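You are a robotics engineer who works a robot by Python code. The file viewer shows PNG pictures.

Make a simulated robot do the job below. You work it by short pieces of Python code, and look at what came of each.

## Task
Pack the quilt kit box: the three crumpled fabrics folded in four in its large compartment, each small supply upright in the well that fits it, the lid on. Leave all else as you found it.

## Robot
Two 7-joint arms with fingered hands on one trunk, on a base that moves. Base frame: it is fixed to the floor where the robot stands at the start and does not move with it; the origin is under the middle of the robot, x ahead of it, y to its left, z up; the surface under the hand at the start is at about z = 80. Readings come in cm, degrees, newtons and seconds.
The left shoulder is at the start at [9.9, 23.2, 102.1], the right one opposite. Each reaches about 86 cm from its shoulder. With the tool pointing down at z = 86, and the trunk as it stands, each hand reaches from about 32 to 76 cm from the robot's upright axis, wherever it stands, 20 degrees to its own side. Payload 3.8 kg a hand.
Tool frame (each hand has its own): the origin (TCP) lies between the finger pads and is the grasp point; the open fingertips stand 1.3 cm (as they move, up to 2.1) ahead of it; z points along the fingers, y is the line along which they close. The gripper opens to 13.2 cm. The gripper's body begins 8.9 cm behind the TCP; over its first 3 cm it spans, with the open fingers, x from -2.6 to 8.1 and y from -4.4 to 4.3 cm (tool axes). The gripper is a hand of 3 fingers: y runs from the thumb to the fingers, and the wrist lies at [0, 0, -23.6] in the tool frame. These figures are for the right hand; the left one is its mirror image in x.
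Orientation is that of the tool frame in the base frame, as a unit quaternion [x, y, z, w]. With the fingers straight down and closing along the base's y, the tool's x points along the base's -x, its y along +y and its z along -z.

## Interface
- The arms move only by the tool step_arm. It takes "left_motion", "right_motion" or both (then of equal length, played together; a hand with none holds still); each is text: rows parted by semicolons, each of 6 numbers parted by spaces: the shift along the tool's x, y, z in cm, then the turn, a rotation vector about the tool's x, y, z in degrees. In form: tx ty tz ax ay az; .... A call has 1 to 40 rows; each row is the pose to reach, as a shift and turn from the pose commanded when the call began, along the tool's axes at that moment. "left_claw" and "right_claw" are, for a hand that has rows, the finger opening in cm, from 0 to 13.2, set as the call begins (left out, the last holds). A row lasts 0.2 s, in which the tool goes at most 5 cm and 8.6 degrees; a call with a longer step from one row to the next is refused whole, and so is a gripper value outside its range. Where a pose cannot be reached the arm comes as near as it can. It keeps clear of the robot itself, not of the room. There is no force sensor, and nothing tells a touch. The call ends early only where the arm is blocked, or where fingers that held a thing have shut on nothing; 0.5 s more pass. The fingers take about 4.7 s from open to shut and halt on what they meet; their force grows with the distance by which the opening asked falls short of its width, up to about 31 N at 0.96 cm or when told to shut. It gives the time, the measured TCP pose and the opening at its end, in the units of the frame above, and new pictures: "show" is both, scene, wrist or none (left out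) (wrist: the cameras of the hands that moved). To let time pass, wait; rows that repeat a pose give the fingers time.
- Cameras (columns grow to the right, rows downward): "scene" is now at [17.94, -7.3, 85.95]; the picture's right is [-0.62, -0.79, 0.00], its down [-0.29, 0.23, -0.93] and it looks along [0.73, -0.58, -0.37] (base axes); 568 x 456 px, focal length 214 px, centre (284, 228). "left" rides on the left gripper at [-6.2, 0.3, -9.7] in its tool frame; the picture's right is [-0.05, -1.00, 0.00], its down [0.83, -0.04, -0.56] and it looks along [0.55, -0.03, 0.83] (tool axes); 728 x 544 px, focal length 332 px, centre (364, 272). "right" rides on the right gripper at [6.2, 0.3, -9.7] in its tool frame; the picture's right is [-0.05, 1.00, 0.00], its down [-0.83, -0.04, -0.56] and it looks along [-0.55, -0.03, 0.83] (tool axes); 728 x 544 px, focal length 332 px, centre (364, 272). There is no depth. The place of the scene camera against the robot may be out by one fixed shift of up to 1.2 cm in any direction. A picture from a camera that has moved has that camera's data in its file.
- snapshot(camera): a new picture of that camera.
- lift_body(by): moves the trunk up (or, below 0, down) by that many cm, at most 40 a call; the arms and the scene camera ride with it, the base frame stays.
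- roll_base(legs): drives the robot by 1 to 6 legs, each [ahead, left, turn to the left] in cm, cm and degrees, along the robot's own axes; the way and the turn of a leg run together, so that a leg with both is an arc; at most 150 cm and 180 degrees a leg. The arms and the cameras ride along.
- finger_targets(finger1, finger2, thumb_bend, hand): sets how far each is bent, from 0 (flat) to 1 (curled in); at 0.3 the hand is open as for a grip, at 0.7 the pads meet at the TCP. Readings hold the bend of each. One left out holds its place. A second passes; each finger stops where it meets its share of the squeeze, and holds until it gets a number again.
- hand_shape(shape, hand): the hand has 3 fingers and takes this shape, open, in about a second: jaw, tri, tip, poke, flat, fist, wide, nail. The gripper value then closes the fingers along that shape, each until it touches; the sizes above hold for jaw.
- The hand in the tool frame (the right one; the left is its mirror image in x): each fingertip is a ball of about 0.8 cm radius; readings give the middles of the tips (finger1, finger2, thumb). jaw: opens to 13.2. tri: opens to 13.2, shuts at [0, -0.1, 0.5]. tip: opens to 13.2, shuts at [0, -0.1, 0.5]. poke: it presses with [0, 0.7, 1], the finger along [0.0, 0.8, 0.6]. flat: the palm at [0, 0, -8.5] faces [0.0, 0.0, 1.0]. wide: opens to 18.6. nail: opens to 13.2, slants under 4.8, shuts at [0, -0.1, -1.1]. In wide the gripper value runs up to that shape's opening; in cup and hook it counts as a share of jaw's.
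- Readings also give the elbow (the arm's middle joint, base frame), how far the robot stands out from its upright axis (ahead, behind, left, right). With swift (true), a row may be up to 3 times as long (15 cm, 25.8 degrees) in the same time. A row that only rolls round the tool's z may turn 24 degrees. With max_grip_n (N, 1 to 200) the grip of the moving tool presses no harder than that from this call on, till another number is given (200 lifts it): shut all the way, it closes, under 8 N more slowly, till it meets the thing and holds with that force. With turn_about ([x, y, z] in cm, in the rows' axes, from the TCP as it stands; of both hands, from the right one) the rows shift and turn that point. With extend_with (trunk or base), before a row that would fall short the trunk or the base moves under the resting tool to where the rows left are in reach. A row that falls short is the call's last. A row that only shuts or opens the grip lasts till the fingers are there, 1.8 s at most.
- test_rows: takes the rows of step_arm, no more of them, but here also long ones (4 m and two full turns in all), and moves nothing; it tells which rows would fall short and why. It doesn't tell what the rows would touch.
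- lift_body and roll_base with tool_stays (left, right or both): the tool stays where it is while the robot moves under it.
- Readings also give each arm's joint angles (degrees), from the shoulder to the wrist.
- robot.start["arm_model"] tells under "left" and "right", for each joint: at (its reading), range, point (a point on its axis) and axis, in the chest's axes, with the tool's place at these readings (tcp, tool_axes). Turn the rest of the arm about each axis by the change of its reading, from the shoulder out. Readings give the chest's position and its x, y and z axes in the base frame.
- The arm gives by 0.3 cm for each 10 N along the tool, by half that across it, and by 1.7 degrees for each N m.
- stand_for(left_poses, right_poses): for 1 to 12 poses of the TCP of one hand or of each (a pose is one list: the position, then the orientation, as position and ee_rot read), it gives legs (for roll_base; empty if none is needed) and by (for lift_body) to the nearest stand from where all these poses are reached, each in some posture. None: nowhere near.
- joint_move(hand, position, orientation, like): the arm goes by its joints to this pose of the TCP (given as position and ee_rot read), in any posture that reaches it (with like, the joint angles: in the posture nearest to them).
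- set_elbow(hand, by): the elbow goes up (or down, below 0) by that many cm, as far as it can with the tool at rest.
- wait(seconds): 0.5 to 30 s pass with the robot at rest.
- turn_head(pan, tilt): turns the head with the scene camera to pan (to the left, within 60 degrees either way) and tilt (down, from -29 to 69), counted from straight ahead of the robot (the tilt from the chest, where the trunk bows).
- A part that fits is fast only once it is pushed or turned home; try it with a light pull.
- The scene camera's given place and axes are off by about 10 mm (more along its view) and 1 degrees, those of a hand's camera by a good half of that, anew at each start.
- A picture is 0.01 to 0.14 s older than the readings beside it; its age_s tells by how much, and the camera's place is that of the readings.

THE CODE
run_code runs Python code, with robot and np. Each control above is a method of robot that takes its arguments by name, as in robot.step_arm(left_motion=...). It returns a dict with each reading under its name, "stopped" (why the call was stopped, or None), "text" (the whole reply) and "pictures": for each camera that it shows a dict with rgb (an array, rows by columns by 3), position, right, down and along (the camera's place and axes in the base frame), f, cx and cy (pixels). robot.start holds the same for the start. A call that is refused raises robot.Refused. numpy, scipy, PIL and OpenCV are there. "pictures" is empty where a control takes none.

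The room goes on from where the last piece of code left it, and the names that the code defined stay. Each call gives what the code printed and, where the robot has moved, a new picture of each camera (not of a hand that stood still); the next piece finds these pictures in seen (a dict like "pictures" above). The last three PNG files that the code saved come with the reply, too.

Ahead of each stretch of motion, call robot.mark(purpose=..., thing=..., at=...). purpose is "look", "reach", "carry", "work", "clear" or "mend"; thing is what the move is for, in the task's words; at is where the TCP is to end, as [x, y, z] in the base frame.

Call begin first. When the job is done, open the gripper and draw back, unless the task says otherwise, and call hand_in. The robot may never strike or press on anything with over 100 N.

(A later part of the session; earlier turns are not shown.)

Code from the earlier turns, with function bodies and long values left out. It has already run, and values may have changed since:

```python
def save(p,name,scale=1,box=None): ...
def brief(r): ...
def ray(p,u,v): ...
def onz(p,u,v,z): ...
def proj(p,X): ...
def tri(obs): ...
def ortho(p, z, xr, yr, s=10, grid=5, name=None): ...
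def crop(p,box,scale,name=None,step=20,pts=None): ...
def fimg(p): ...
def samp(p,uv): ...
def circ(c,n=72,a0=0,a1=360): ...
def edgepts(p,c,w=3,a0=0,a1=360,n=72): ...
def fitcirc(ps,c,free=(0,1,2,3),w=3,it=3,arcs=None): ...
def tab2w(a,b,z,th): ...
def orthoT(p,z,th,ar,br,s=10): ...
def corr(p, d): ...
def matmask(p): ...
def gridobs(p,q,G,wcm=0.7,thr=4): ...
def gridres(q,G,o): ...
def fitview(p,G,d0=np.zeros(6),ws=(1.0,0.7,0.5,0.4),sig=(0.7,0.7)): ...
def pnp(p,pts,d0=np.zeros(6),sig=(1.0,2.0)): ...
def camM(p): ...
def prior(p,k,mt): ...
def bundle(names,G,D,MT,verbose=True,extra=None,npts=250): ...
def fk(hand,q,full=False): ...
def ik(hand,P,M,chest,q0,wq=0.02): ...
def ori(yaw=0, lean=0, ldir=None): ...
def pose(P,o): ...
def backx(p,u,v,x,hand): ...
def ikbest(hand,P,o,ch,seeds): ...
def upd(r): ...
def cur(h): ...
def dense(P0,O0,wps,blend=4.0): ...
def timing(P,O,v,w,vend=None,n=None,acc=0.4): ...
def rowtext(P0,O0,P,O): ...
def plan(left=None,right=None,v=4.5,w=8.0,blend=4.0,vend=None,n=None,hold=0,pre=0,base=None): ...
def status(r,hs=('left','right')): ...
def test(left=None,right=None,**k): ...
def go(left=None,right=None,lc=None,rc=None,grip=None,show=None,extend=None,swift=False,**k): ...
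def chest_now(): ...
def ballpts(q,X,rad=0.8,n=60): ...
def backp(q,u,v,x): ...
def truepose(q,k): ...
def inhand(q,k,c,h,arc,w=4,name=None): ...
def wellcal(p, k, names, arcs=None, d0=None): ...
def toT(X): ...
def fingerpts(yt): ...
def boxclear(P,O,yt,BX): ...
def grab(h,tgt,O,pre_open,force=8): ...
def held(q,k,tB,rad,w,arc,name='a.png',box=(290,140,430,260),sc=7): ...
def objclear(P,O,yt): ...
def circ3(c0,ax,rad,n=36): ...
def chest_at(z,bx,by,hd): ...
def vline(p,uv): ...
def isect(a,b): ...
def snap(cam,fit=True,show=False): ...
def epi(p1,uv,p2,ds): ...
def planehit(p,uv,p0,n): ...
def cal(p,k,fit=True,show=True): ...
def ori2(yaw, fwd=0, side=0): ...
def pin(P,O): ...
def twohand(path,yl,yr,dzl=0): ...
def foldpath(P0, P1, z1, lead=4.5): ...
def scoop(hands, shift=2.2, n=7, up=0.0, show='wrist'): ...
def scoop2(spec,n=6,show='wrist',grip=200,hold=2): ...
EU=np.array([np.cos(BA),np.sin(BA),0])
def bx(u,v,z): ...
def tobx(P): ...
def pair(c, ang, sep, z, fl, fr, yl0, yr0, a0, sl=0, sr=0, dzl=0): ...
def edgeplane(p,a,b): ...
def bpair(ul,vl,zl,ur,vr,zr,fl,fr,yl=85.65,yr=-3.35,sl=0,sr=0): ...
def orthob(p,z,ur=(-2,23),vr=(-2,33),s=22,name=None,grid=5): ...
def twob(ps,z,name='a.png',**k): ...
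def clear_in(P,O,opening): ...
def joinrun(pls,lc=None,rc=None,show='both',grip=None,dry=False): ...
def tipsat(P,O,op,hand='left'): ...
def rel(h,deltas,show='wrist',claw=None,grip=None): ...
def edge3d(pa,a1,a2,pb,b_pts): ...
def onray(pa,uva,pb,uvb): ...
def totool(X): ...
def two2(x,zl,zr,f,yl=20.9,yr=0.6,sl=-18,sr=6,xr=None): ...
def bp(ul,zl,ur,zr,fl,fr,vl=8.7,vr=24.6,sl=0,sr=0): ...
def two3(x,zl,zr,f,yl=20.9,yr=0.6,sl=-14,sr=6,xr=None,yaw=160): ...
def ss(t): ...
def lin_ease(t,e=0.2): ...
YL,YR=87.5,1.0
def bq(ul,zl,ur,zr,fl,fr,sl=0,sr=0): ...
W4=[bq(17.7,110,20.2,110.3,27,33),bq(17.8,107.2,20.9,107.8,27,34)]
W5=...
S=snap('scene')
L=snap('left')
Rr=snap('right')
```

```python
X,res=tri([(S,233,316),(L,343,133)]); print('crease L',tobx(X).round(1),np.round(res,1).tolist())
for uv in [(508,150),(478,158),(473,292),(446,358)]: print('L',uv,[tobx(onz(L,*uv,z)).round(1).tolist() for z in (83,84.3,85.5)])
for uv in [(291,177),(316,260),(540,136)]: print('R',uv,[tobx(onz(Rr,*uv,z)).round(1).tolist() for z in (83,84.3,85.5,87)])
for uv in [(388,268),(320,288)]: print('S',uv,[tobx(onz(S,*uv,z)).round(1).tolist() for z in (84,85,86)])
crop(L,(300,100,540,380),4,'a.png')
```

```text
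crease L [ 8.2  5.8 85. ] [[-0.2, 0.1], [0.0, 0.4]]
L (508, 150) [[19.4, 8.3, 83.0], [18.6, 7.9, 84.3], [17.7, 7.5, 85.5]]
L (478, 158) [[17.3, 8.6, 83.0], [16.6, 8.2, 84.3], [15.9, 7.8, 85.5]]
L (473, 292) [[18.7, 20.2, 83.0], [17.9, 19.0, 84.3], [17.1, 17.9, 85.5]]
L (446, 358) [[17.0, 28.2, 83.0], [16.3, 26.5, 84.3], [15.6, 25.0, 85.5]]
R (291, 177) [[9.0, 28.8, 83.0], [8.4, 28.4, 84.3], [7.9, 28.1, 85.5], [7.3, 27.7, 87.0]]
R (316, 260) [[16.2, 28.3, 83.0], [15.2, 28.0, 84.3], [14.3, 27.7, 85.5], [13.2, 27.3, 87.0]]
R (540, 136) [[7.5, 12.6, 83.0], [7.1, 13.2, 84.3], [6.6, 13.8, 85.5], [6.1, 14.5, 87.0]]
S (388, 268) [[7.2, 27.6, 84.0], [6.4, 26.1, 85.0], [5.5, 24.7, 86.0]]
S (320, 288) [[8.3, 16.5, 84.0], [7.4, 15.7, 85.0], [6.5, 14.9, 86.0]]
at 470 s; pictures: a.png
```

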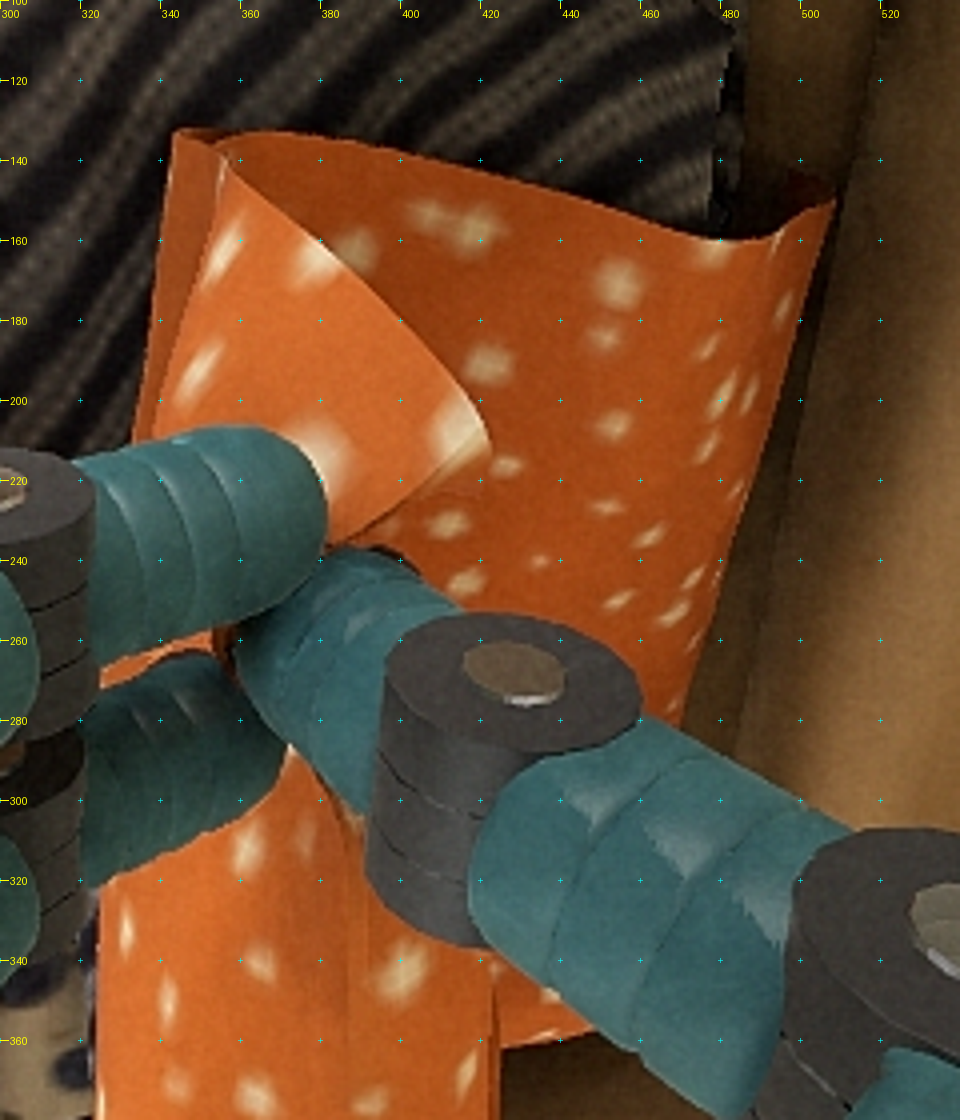

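```python
W6=[bq(7.2,98.5,7.4,99.5,13,9),bq(7.3,103.0,7.3,103.2,14,12)]
robot.mark(purpose='mend',thing='orange fabric: draw the hanging hem onto the stack',at=W6[-1][0][0].round(1).tolist())
r=go(left=[w[0] for w in W6],right=[w[1] for w in W6],v=1.4,vend=0.7,show='none')
S=snap('scene'); L=snap('left'); Rr=snap('right'); twob([L,Rr],84.8); crop(S,(150,170,450,380),4,'b.png')
```

```text
t 471.9 stopped: None base [2.35, -10.42, 0.3] chest [4.02, -10.58, 114.48]
  left [40.27, -19.56, 103.55] [-0.687, 0.716, -0.083, 0.089] open 0.0 q [138.6, 29.2, -89.2, 103.9, -74.0, 75.8, 98.5] elb [35.5, 9.31, 133.62]
  right [41.5, -35.43, 103.71] [-0.011, 0.994, -0.002, 0.107] open 0.0 q [129.4, 93.2, -94.3, 133.8, 102.4, -79.1, -25.1] elb [21.2, -60.99, 128.61]
    left rows 8 err [0.03 0.05 0.11] deg 0.22
    right rows 8 err [-0.04  0.03  0.07] deg 0.41
at 472 s; pictures: scene, right, left, a.png, b.png
```

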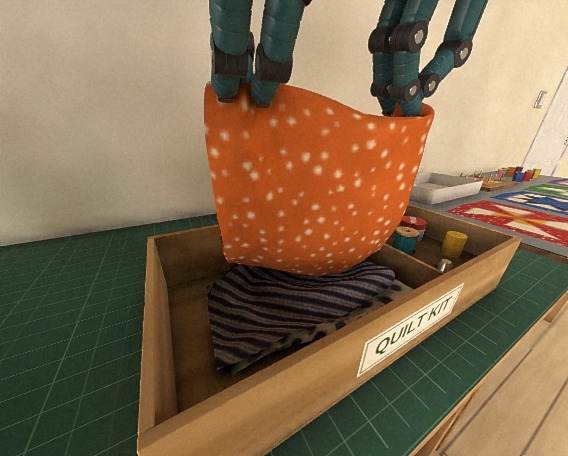

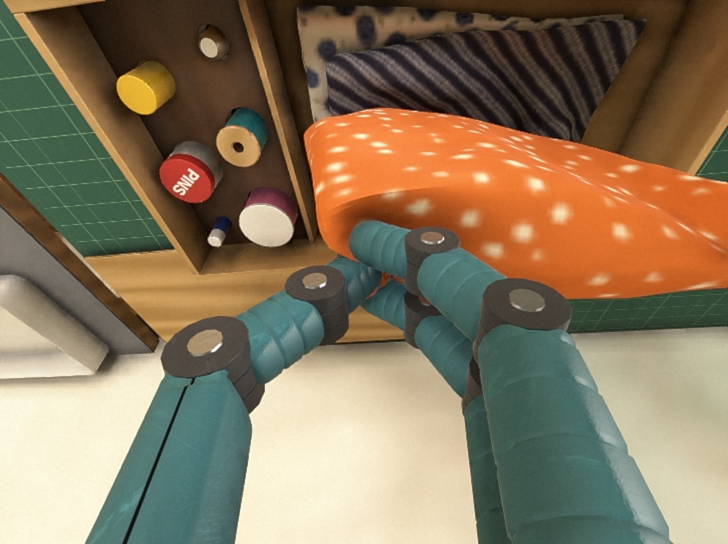

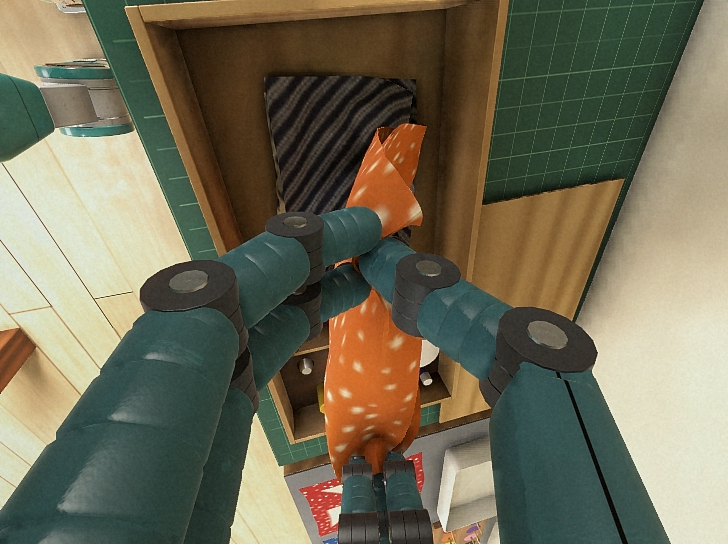

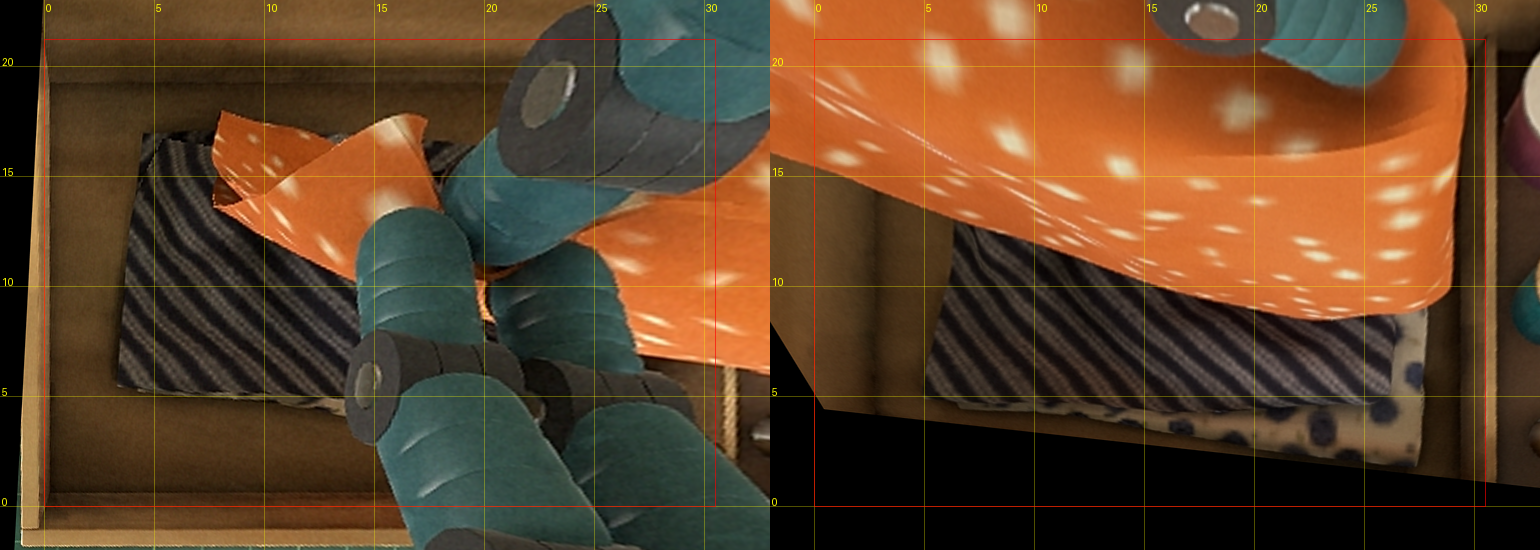

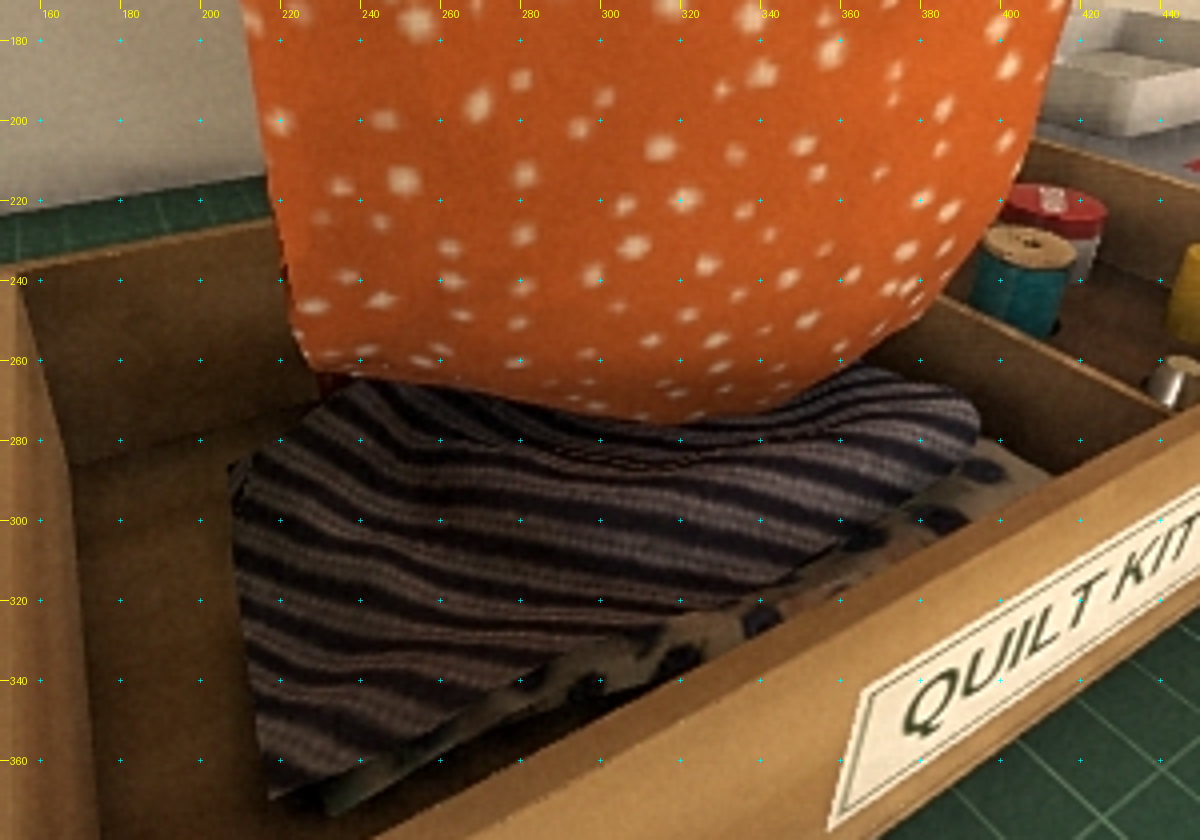

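```python
for nm,ob in [('bend R',[(S,380,250),(Rr,305,135)]),('bend L',[(S,228,262),(L,377,129)]),('hem L?',[(S,231,268),(L,426,126)])]:
    X,res=tri(ob); print(nm,tobx(X).round(1),np.round(res,1).tolist())
crop(L,(340,100,460,270),7,'a.png'); crop(Rr,(270,90,420,280),6,'b.png')
```

```text
bend R [ 9.8 28.7 85.1] [[0.0, 0.0], [0.0, 0.0]]
bend L [12.7  7.  88. ] [[0.8, -0.3], [-0.0, -1.3]]
hem L? [18.7  8.5 82.9] [[-0.3, 0.1], [-0.0, 0.5]]
at 472 s; pictures: a.png, b.png
```

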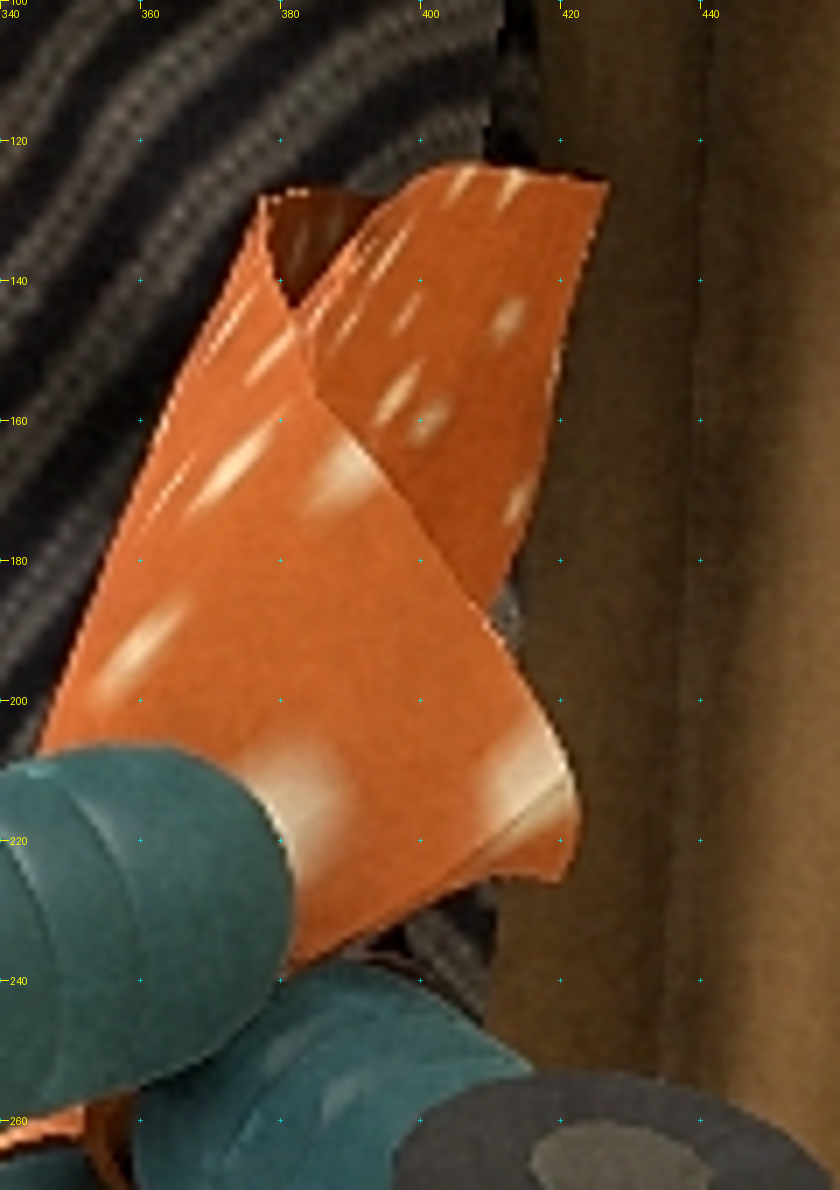

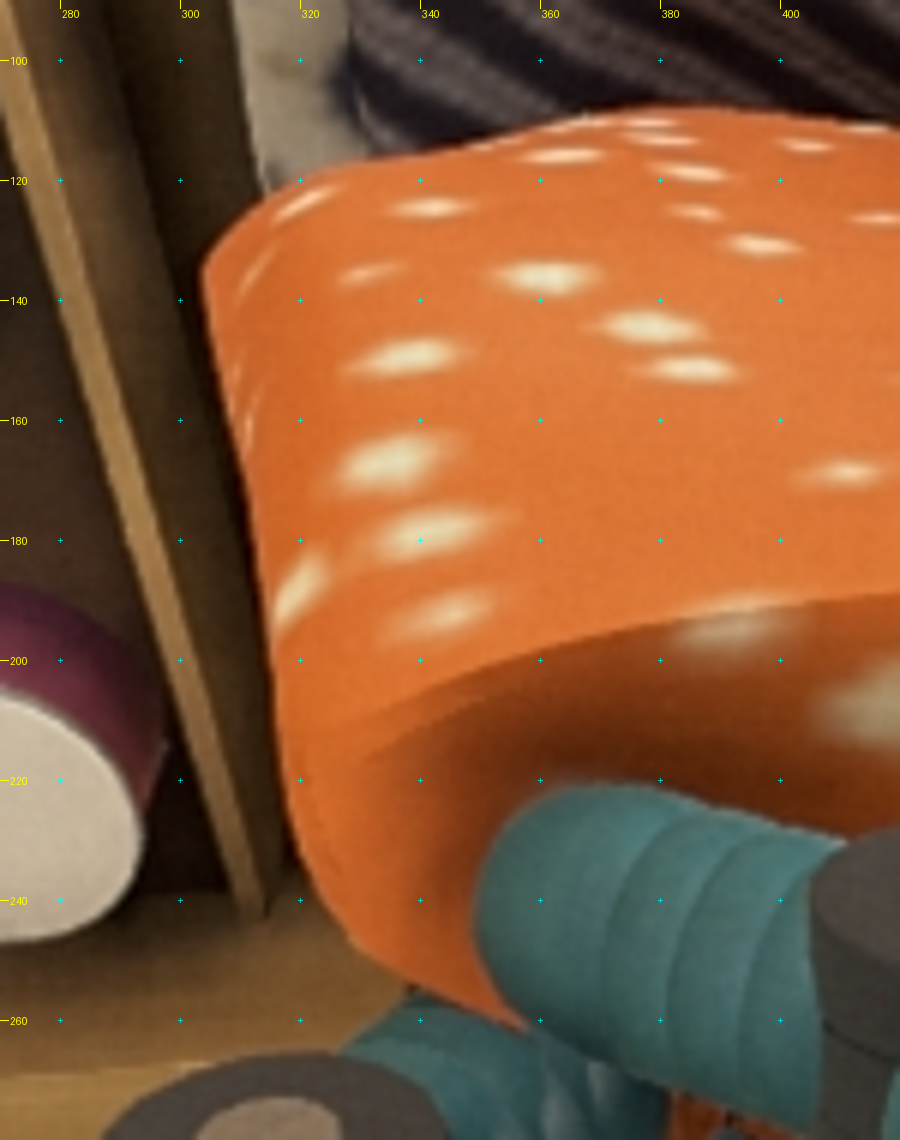

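```python
def bq(ul,zl,ur,zr,fl,fr,sl=0,sr=0,vl=7.7,vr=23.5): return bp(ul,zl,ur,zr,fl,fr,vl=vl,vr=vr,sl=sl,sr=sr)
W7=[bq(5.8,100.2,5.4,100.6,13,10,vl=7.8,vr=23.7),bq(4.7,96.7,3.4,97.4,12,7),bq(4.4,93.0,2.3,94.2,10,3)]
print(clear_in(*W7[-1][0],0),clear_in(*W7[-1][1],0))
test(left=[w[0] for w in W7],right=[w[1] for w in W7],v=1.3,blend=2)
robot.mark(purpose='work',thing='orange fabric: lay its lower half on the stack',at=W7[-1][0][0].round(1).tolist())
r=go(left=[w[0] for w in W7],right=[w[1] for w in W7],v=1.3,blend=2,show='none')
S=snap('scene'); L=snap('left'); Rr=snap('right'); twob([L,Rr],84.8); crop(S,(150,170,450,380),4,'b.png')
```

```text
{'near': 4.71, 'far': 15.12, 'left': 6.97, 'div': 22.47, 'thimble': 23.89, 'spool': 23.7, 'ribbon': 25.36} {'near': 5.08, 'far': 17.72, 'left': 20.45, 'div': 10.46, 'thimble': 10.04, 'spool': 11.3, 'ribbon': 15.59}
10 rows: every row is in reach
left fingertips at the last pose, as now bent (base frame): [[37.6, -18.5, 93.0], [37.0, -20.9, 92.8], [38.2, -19.9, 93.1]]
right fingertips at the last pose, as now bent (base frame): [[35.4, -35.1, 94.2], [37.8, -35.2, 94.2], [36.5, -35.8, 94.4]]
t 474.4 stopped: None base [2.35, -10.42, 0.3] chest [4.0, -10.6, 114.49]
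  left [37.42, -19.75, 93.38] [-0.641, 0.762, -0.057, 0.07] open 0.0 q [130.4, 23.5, -94.5, 108.7, -83.0, 68.4, 100.1] elb [37.91, 7.28, 128.32]
  right [36.59, -35.62, 94.63] [0.058, 0.998, 0.0, 0.024] open 0.0 q [118.2, 91.7, -99.1, 139.7, 96.8, -72.9, -13.2] elb [22.7, -61.29, 126.19]
    left rows 10 err [ 0.06 -0.1  -0.06] deg 0.44
    right rows 10 err [-0.01 -0.05 -0.02] deg 0.31
cal L dev [-0.09  0.24 -0.    0.13  0.21  0.02] n 48 res 0.22 REJECTED
at 475 s; pictures: scene, right, left, a.png, b.png
```

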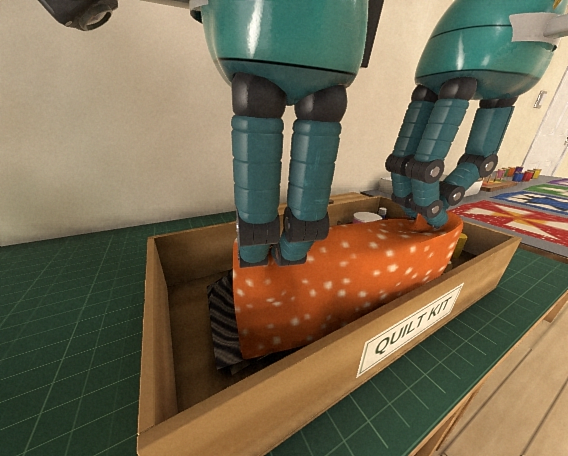

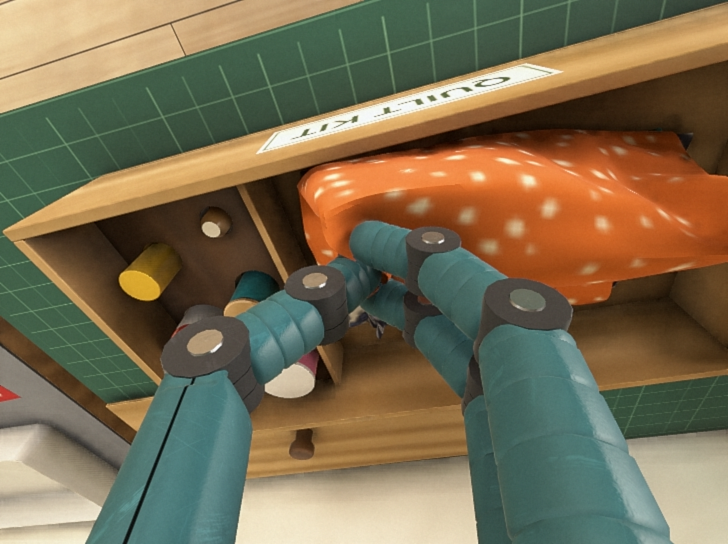

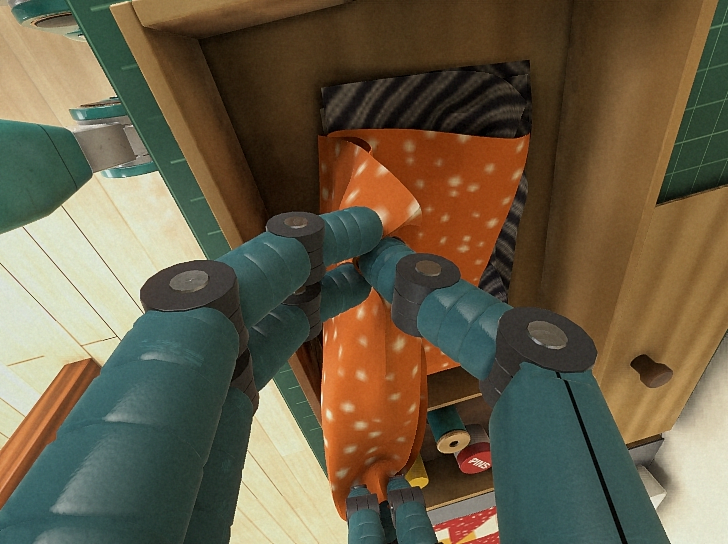

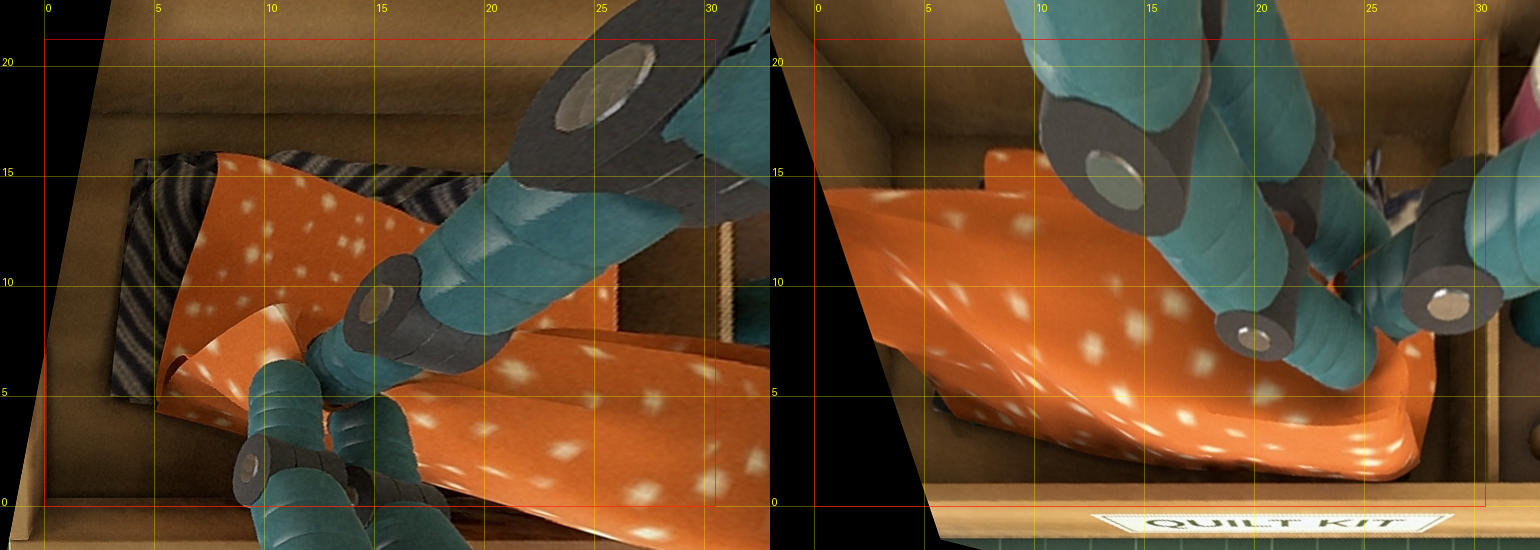

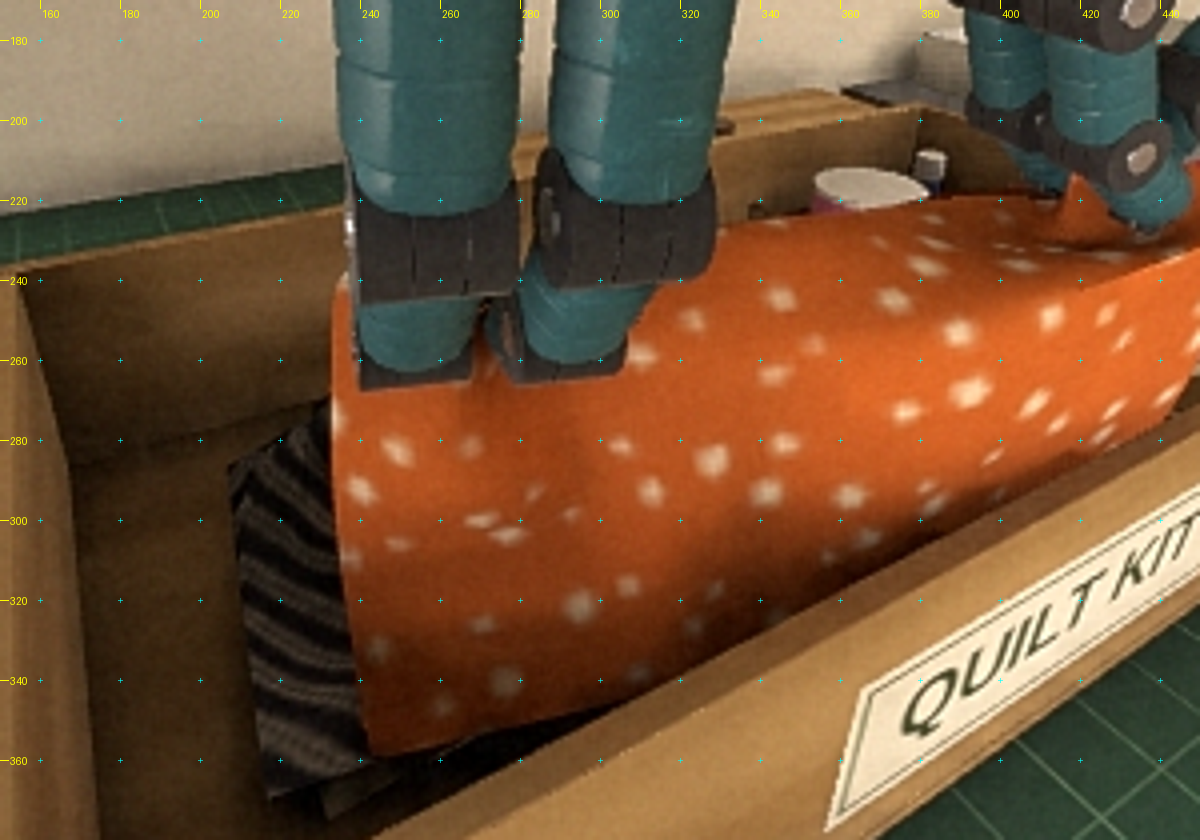

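```python
for nm,ob in [('hem L',[(L,529,137),(Rr,612,285)]),('crease L',[(S,243,359),(L,319,136)])]:
    X,res=tri(ob); print(nm,tobx(X).round(1),np.round(res,1).tolist())
for uv in [(515,200),(495,245),(478,287),(458,366),(428,374)]: print('L',uv,[tobx(onz(L,*uv,z)).round(1).tolist() for z in (83,84,85)])
crop(Rr,(290,240,460,370),7,'a.png'); crop(L,(400,110,560,400),4,'b.png')
```

```text
hem L [15.4  7.7 84.9] [[-10.0, -1.6], [-0.5, 7.3]]
crease L [ 4.4  5.4 83.8] [[-1.1, 0.7], [0.6, 1.9]]
L (515, 200) [[16.5, 12.7, 83.0], [15.8, 12.2, 84.0], [15.2, 11.6, 85.0]]
L (495, 245) [[15.0, 15.9, 83.0], [14.5, 15.2, 84.0], [13.9, 14.5, 85.0]]
L (478, 287) [[13.6, 19.5, 83.0], [13.1, 18.6, 84.0], [12.7, 17.7, 85.0]]
L (458, 366) [[11.4, 28.4, 83.0], [11.1, 27.1, 84.0], [10.7, 25.7, 85.0]]
L (428, 374) [[8.5, 28.3, 83.0], [8.2, 27.0, 84.0], [8.0, 25.6, 85.0]]
at 475 s; pictures: a.png, b.png
```

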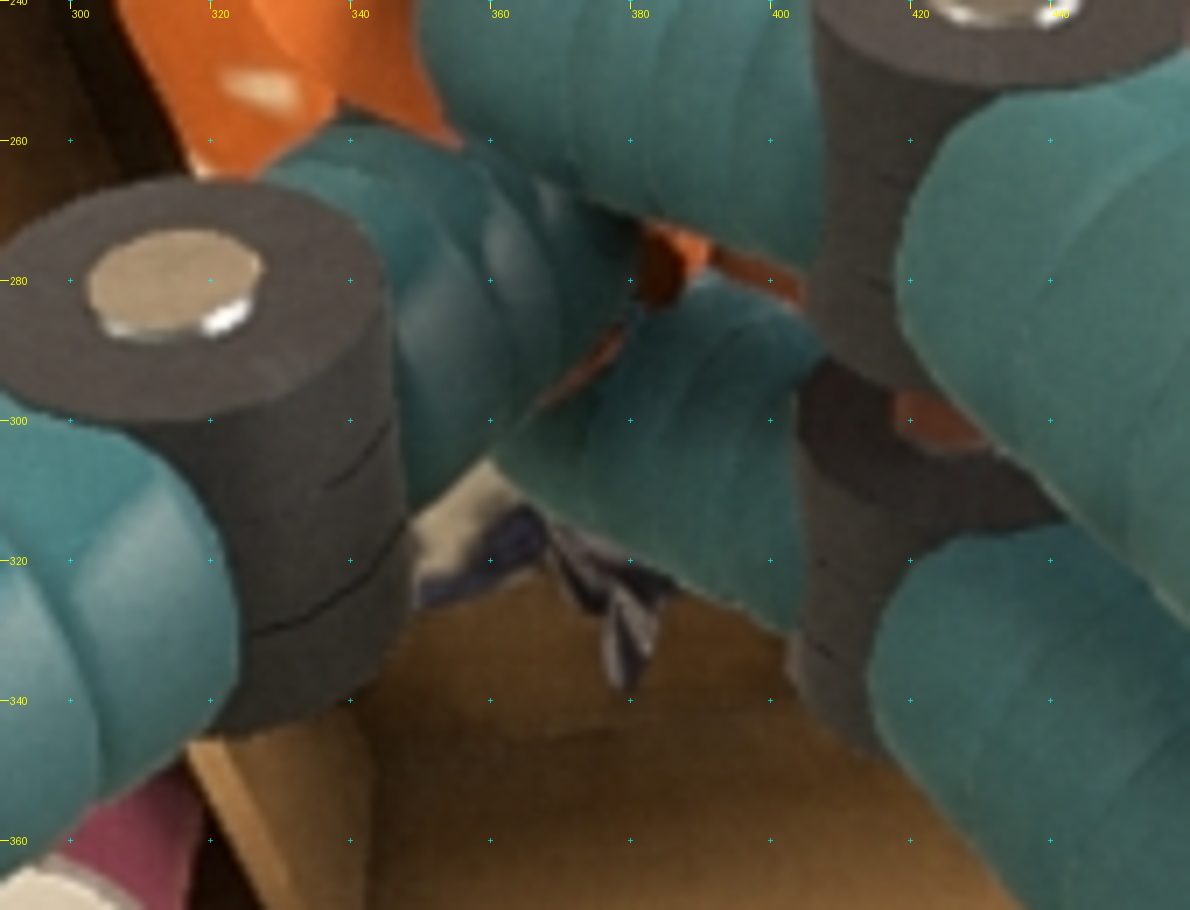

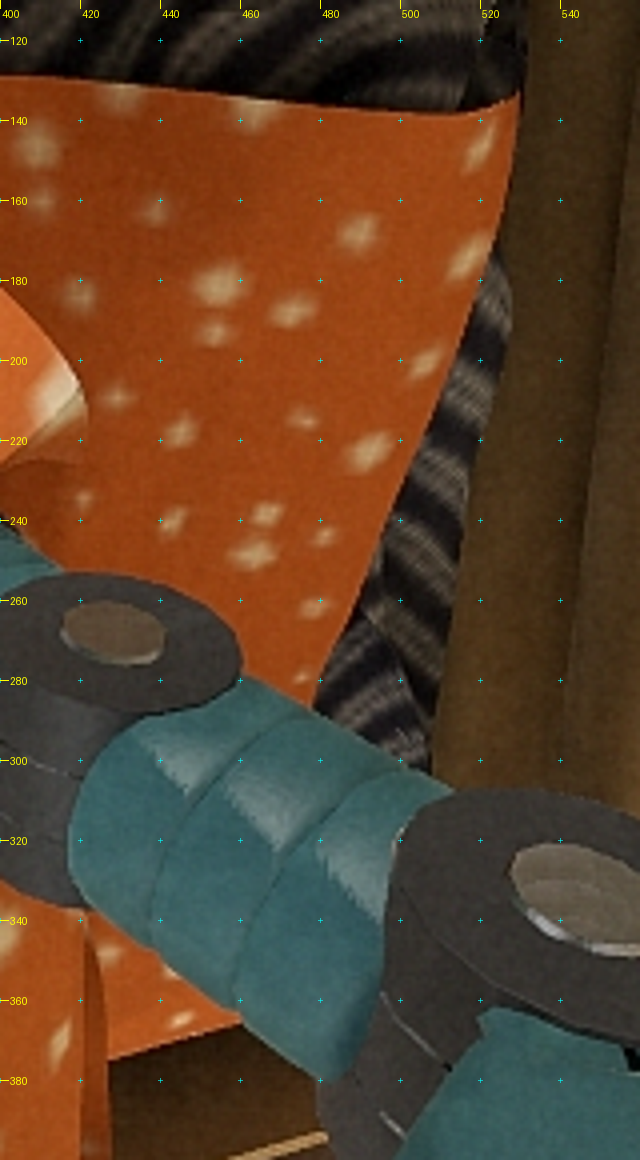

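```python
W8=[bq(5.4,91.6,3.2,91.9,7,2,sl=-1,sr=-2),bq(8.4,90.2,6.2,89.9,2,-1,sl=-3,sr=-5,vl=8.0,vr=23.8),bq(11.4,88.4,9.4,87.7,-3,-4,sl=-4,sr=-8,vl=8.4,vr=24.2),bq(13.0,86.7,11.0,85.9,-6,-6,sl=-5,sr=-9,vl=8.6,vr=24.4)]
for w_ in W8: print(clear_in(*w_[0],0),clear_in(*w_[1],0))
print(clear_in(*W8[-1][1],2.2))
test(left=[w[0] for w in W8],right=[w[1] for w in W8],v=1.3,blend=2,vend=0.7)
```

```text
{'near': 4.16, 'far': 13.45, 'left': 6.26, 'div': 22.05, 'thimble': 23.65, 'spool': 23.24, 'ribbon': 24.52} {'near': 3.27, 'far': 16.17, 'left': 19.23, 'div': 8.66, 'thimble': 8.38, 'spool': 9.53, 'ribbon': 14.06}
{'near': 5.53, 'far': 9.74, 'left': 5.93, 'div': 21.42, 'thimble': 23.48, 'spool': 22.36, 'ribbon': 23.01} {'near': 4.58, 'far': 12.6, 'left': 18.55, 'div': 7.04, 'thimble': 7.37, 'spool': 6.93, 'ribbon': 11.1}
{'near': 7.47, 'far': 5.75, 'left': 5.71, 'div': 20.67, 'thimble': 23.61, 'spool': 21.75, 'ribbon': 21.73} {'near': 7.57, 'far': 8.78, 'left': 18.16, 'div': 5.33, 'thimble': 7.69, 'spool': 4.95, 'ribbon': 7.76}
{'near': 8.46, 'far': 3.12, 'left': 5.44, 'div': 20.25, 'thimble': 23.82, 'spool': 21.65, 'ribbon': 21.19} {'near': 9.17, 'far': 6.6, 'left': 18.06, 'div': 4.03, 'thimble': 8.16, 'spool': 4.24, 'ribbon': 5.94}
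{'near': 9.37, 'far': 6.53, 'left': 17.61, 'div': 3.54, 'thimble': 7.8, 'spool': 3.74, 'ribbon': 5.67}
11 rows: every row is in reach
left fingertips at the last pose, as now bent (base frame): [[46.1, -18.7, 86.6], [45.5, -21.0, 86.8], [46.8, -20.0, 86.7]]
right fingertips at the last pose, as now bent (base frame): [[44.2, -35.2, 86.1], [46.6, -35.4, 85.7], [45.3, -35.9, 86.1]]
at 475 s; pictures: scene
```

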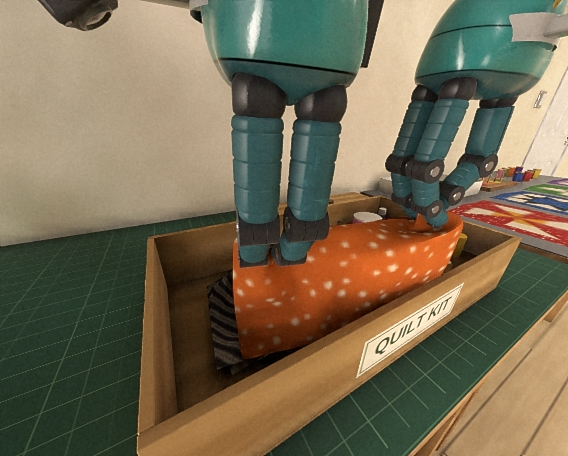

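```python
robot.mark(purpose='work',thing='orange fabric: second fold',at=W8[-1][0][0].round(1).tolist())
r=go(left=[w[0] for w in W8],right=[w[1] for w in W8],v=1.3,blend=2,vend=0.7,show='none')
S=snap('scene'); L=snap('left'); Rr=snap('right'); twob([L,Rr],85.3); crop(S,(150,170,450,380),4,'b.png')
```

```text
t 477.2 stopped: None base [2.35, -10.42, 0.3] chest [3.97, -10.58, 114.54]
  left [46.06, -19.87, 87.12] [-0.641, 0.765, -0.001, -0.068] open 0.0 q [113.6, 23.2, -93.4, 81.6, -72.4, 68.5, 67.0] elb [40.39, 9.71, 119.09]
  right [45.46, -35.64, 86.37] [0.053, 0.994, -0.082, -0.047] open 0.0 q [110.3, 68.8, -105.0, 111.6, 96.7, -74.0, -21.8] elb [33.01, -54.31, 122.7]
    left rows 11 err [-0.07 -0.06 -0.03] deg 0.4
    right rows 11 err [0.04 0.05 0.03] deg 0.18
cal L dev [0. 0. 0. 0. 0. 0.] n 17 res None REJECTED
cal R dev [0. 0. 0. 0. 0. 0.] n 0 res None REJECTED
at 477 s; pictures: scene, right, left, a.png, b.png
```

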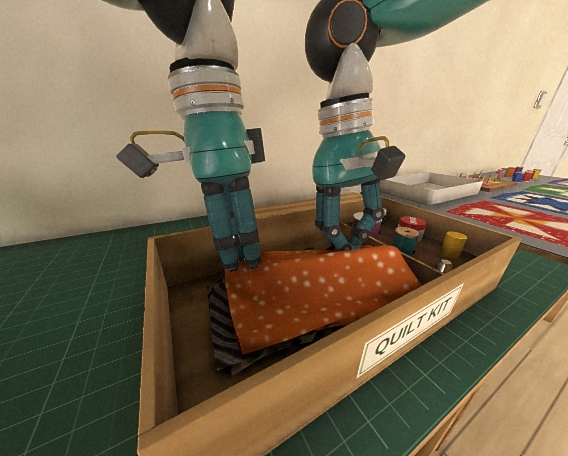

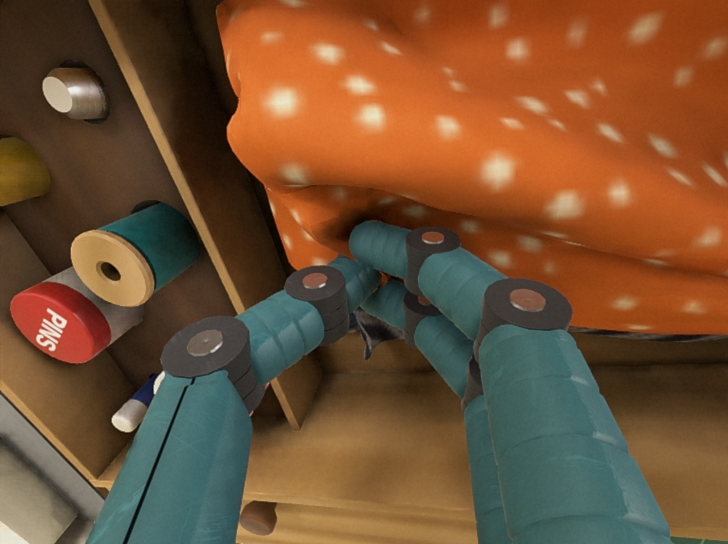

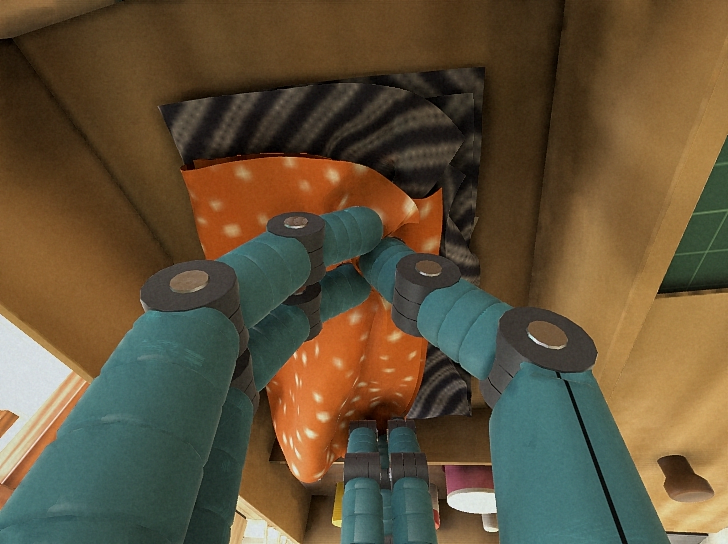

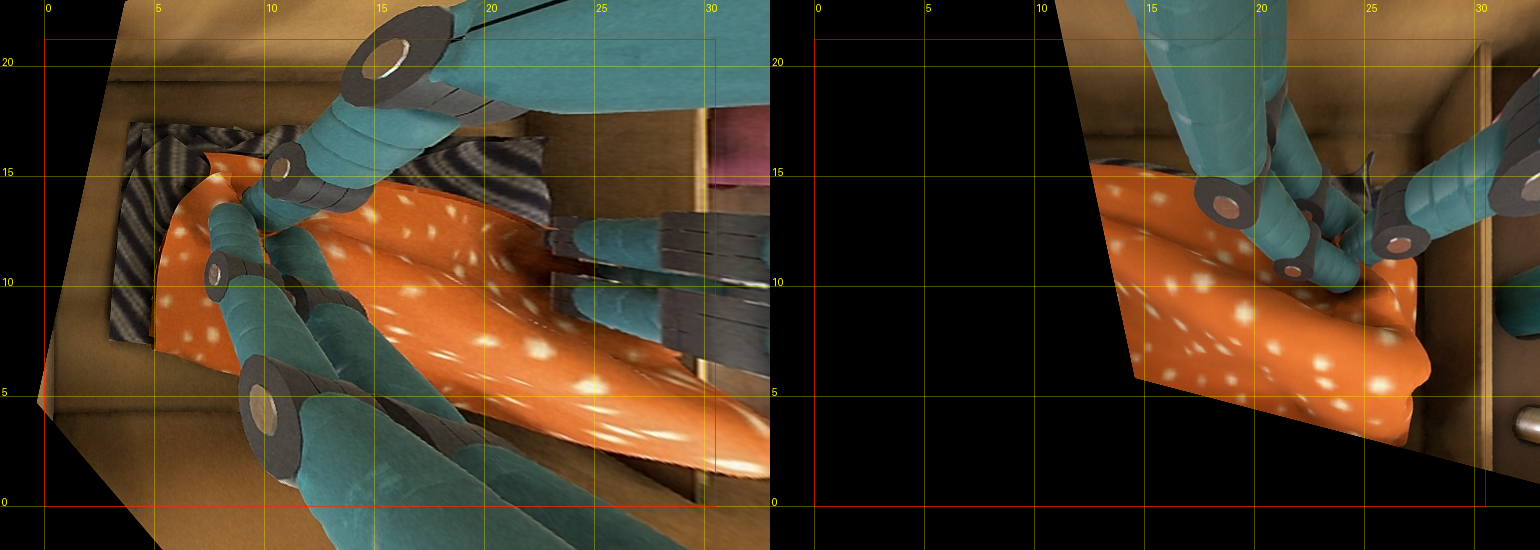

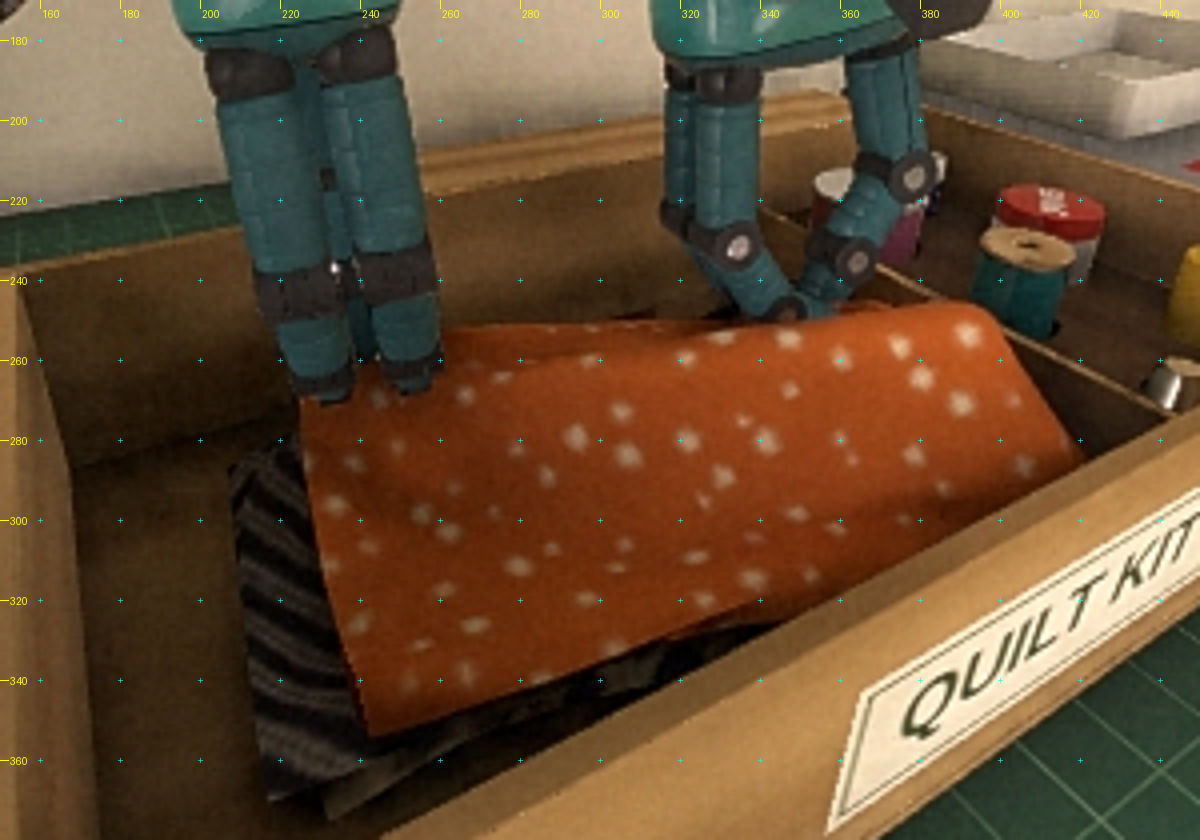

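```python
for nm,ob in [('hump',[(S,393,247),(L,305,481)]),('hump',[(S,393,247),(Rr,229,135)]),('dot',[(S,392,254),(Rr,283,102)]),('dot2',[(S,347,254),(Rr,498,171)])]:
    X,res=tri(ob); print(nm,tobx(X).round(1),np.round(res,1).tolist())
```

```text
hump [ 5.8 25.  88.5] [[-0.5, 1.5], [0.3, 3.4]]
hump [ 6.1 25.9 88.4] [[1.3, -0.2], [6.3, 3.4]]
dot [ 5.6 24.6 88. ] [[-0.8, 0.0], [-3.4, -2.4]]
dot2 [ 8.1 19.9 87.9] [[-0.1, -0.1], [-0.4, -0.5]]
at 477 s; pictures: none, as the robot has not moved
```

```python
w9=bq(13.4,86.5,13.3,85.5,-6,-6,sl=-5,sr=-9,vl=8.6,vr=24.5)
a=ori2(YL-5,-6,-5); b=ori2(YR-5,-6,-9)
w9=((pin(bx(13.4,8.6,86.5),a),a),(pin(bx(13.3,24.5,85.5),b),b))
print(clear_in(*w9[0],2.6),clear_in(*w9[1],2.2))
r=go(left=[w9[0]],right=[w9[1]],v=0.8,show='none')
S=snap('scene'); L=snap('left'); Rr=snap('right'); crop(S,(150,170,450,380),4,'b.png')
```

```text
{'near': 8.48, 'far': 2.33, 'left': 5.41, 'div': 20.48, 'thimble': 23.8, 'spool': 21.81, 'ribbon': 21.2} {'near': 11.59, 'far': 4.37, 'left': 17.69, 'div': 3.21, 'thimble': 9.63, 'spool': 4.47, 'ribbon': 3.99}
t 478.7 stopped: None base [2.35, -10.42, 0.3] chest [3.97, -10.59, 114.54]
  left [46.55, -19.74, 86.91] [-0.657, 0.751, 0.004, -0.07] open 0.0 q [113.3, 22.9, -93.5, 80.1, -71.7, 68.9, 68.0] elb [40.4, 9.59, 118.89]
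  right [47.65, -35.65, 85.89] [0.034, 0.995, -0.079, -0.051] open 0.0 q [109.0, 66.5, -104.1, 105.9, 97.7, -74.4, -27.4] elb [33.82, -53.41, 121.99]
    left rows 5 err [ 0.02  0.04 -0.04] deg 0.37
    right rows 5 err [-0.07 -0.05 -0.05] deg 0.24
cal L dev [0. 0. 0. 0. 0. 0.] n 19 res None REJECTED
cal R dev [0. 0. 0. 0. 0. 0.] n 6 res None REJECTED
at 479 s; pictures: scene, right, left, b.png
```

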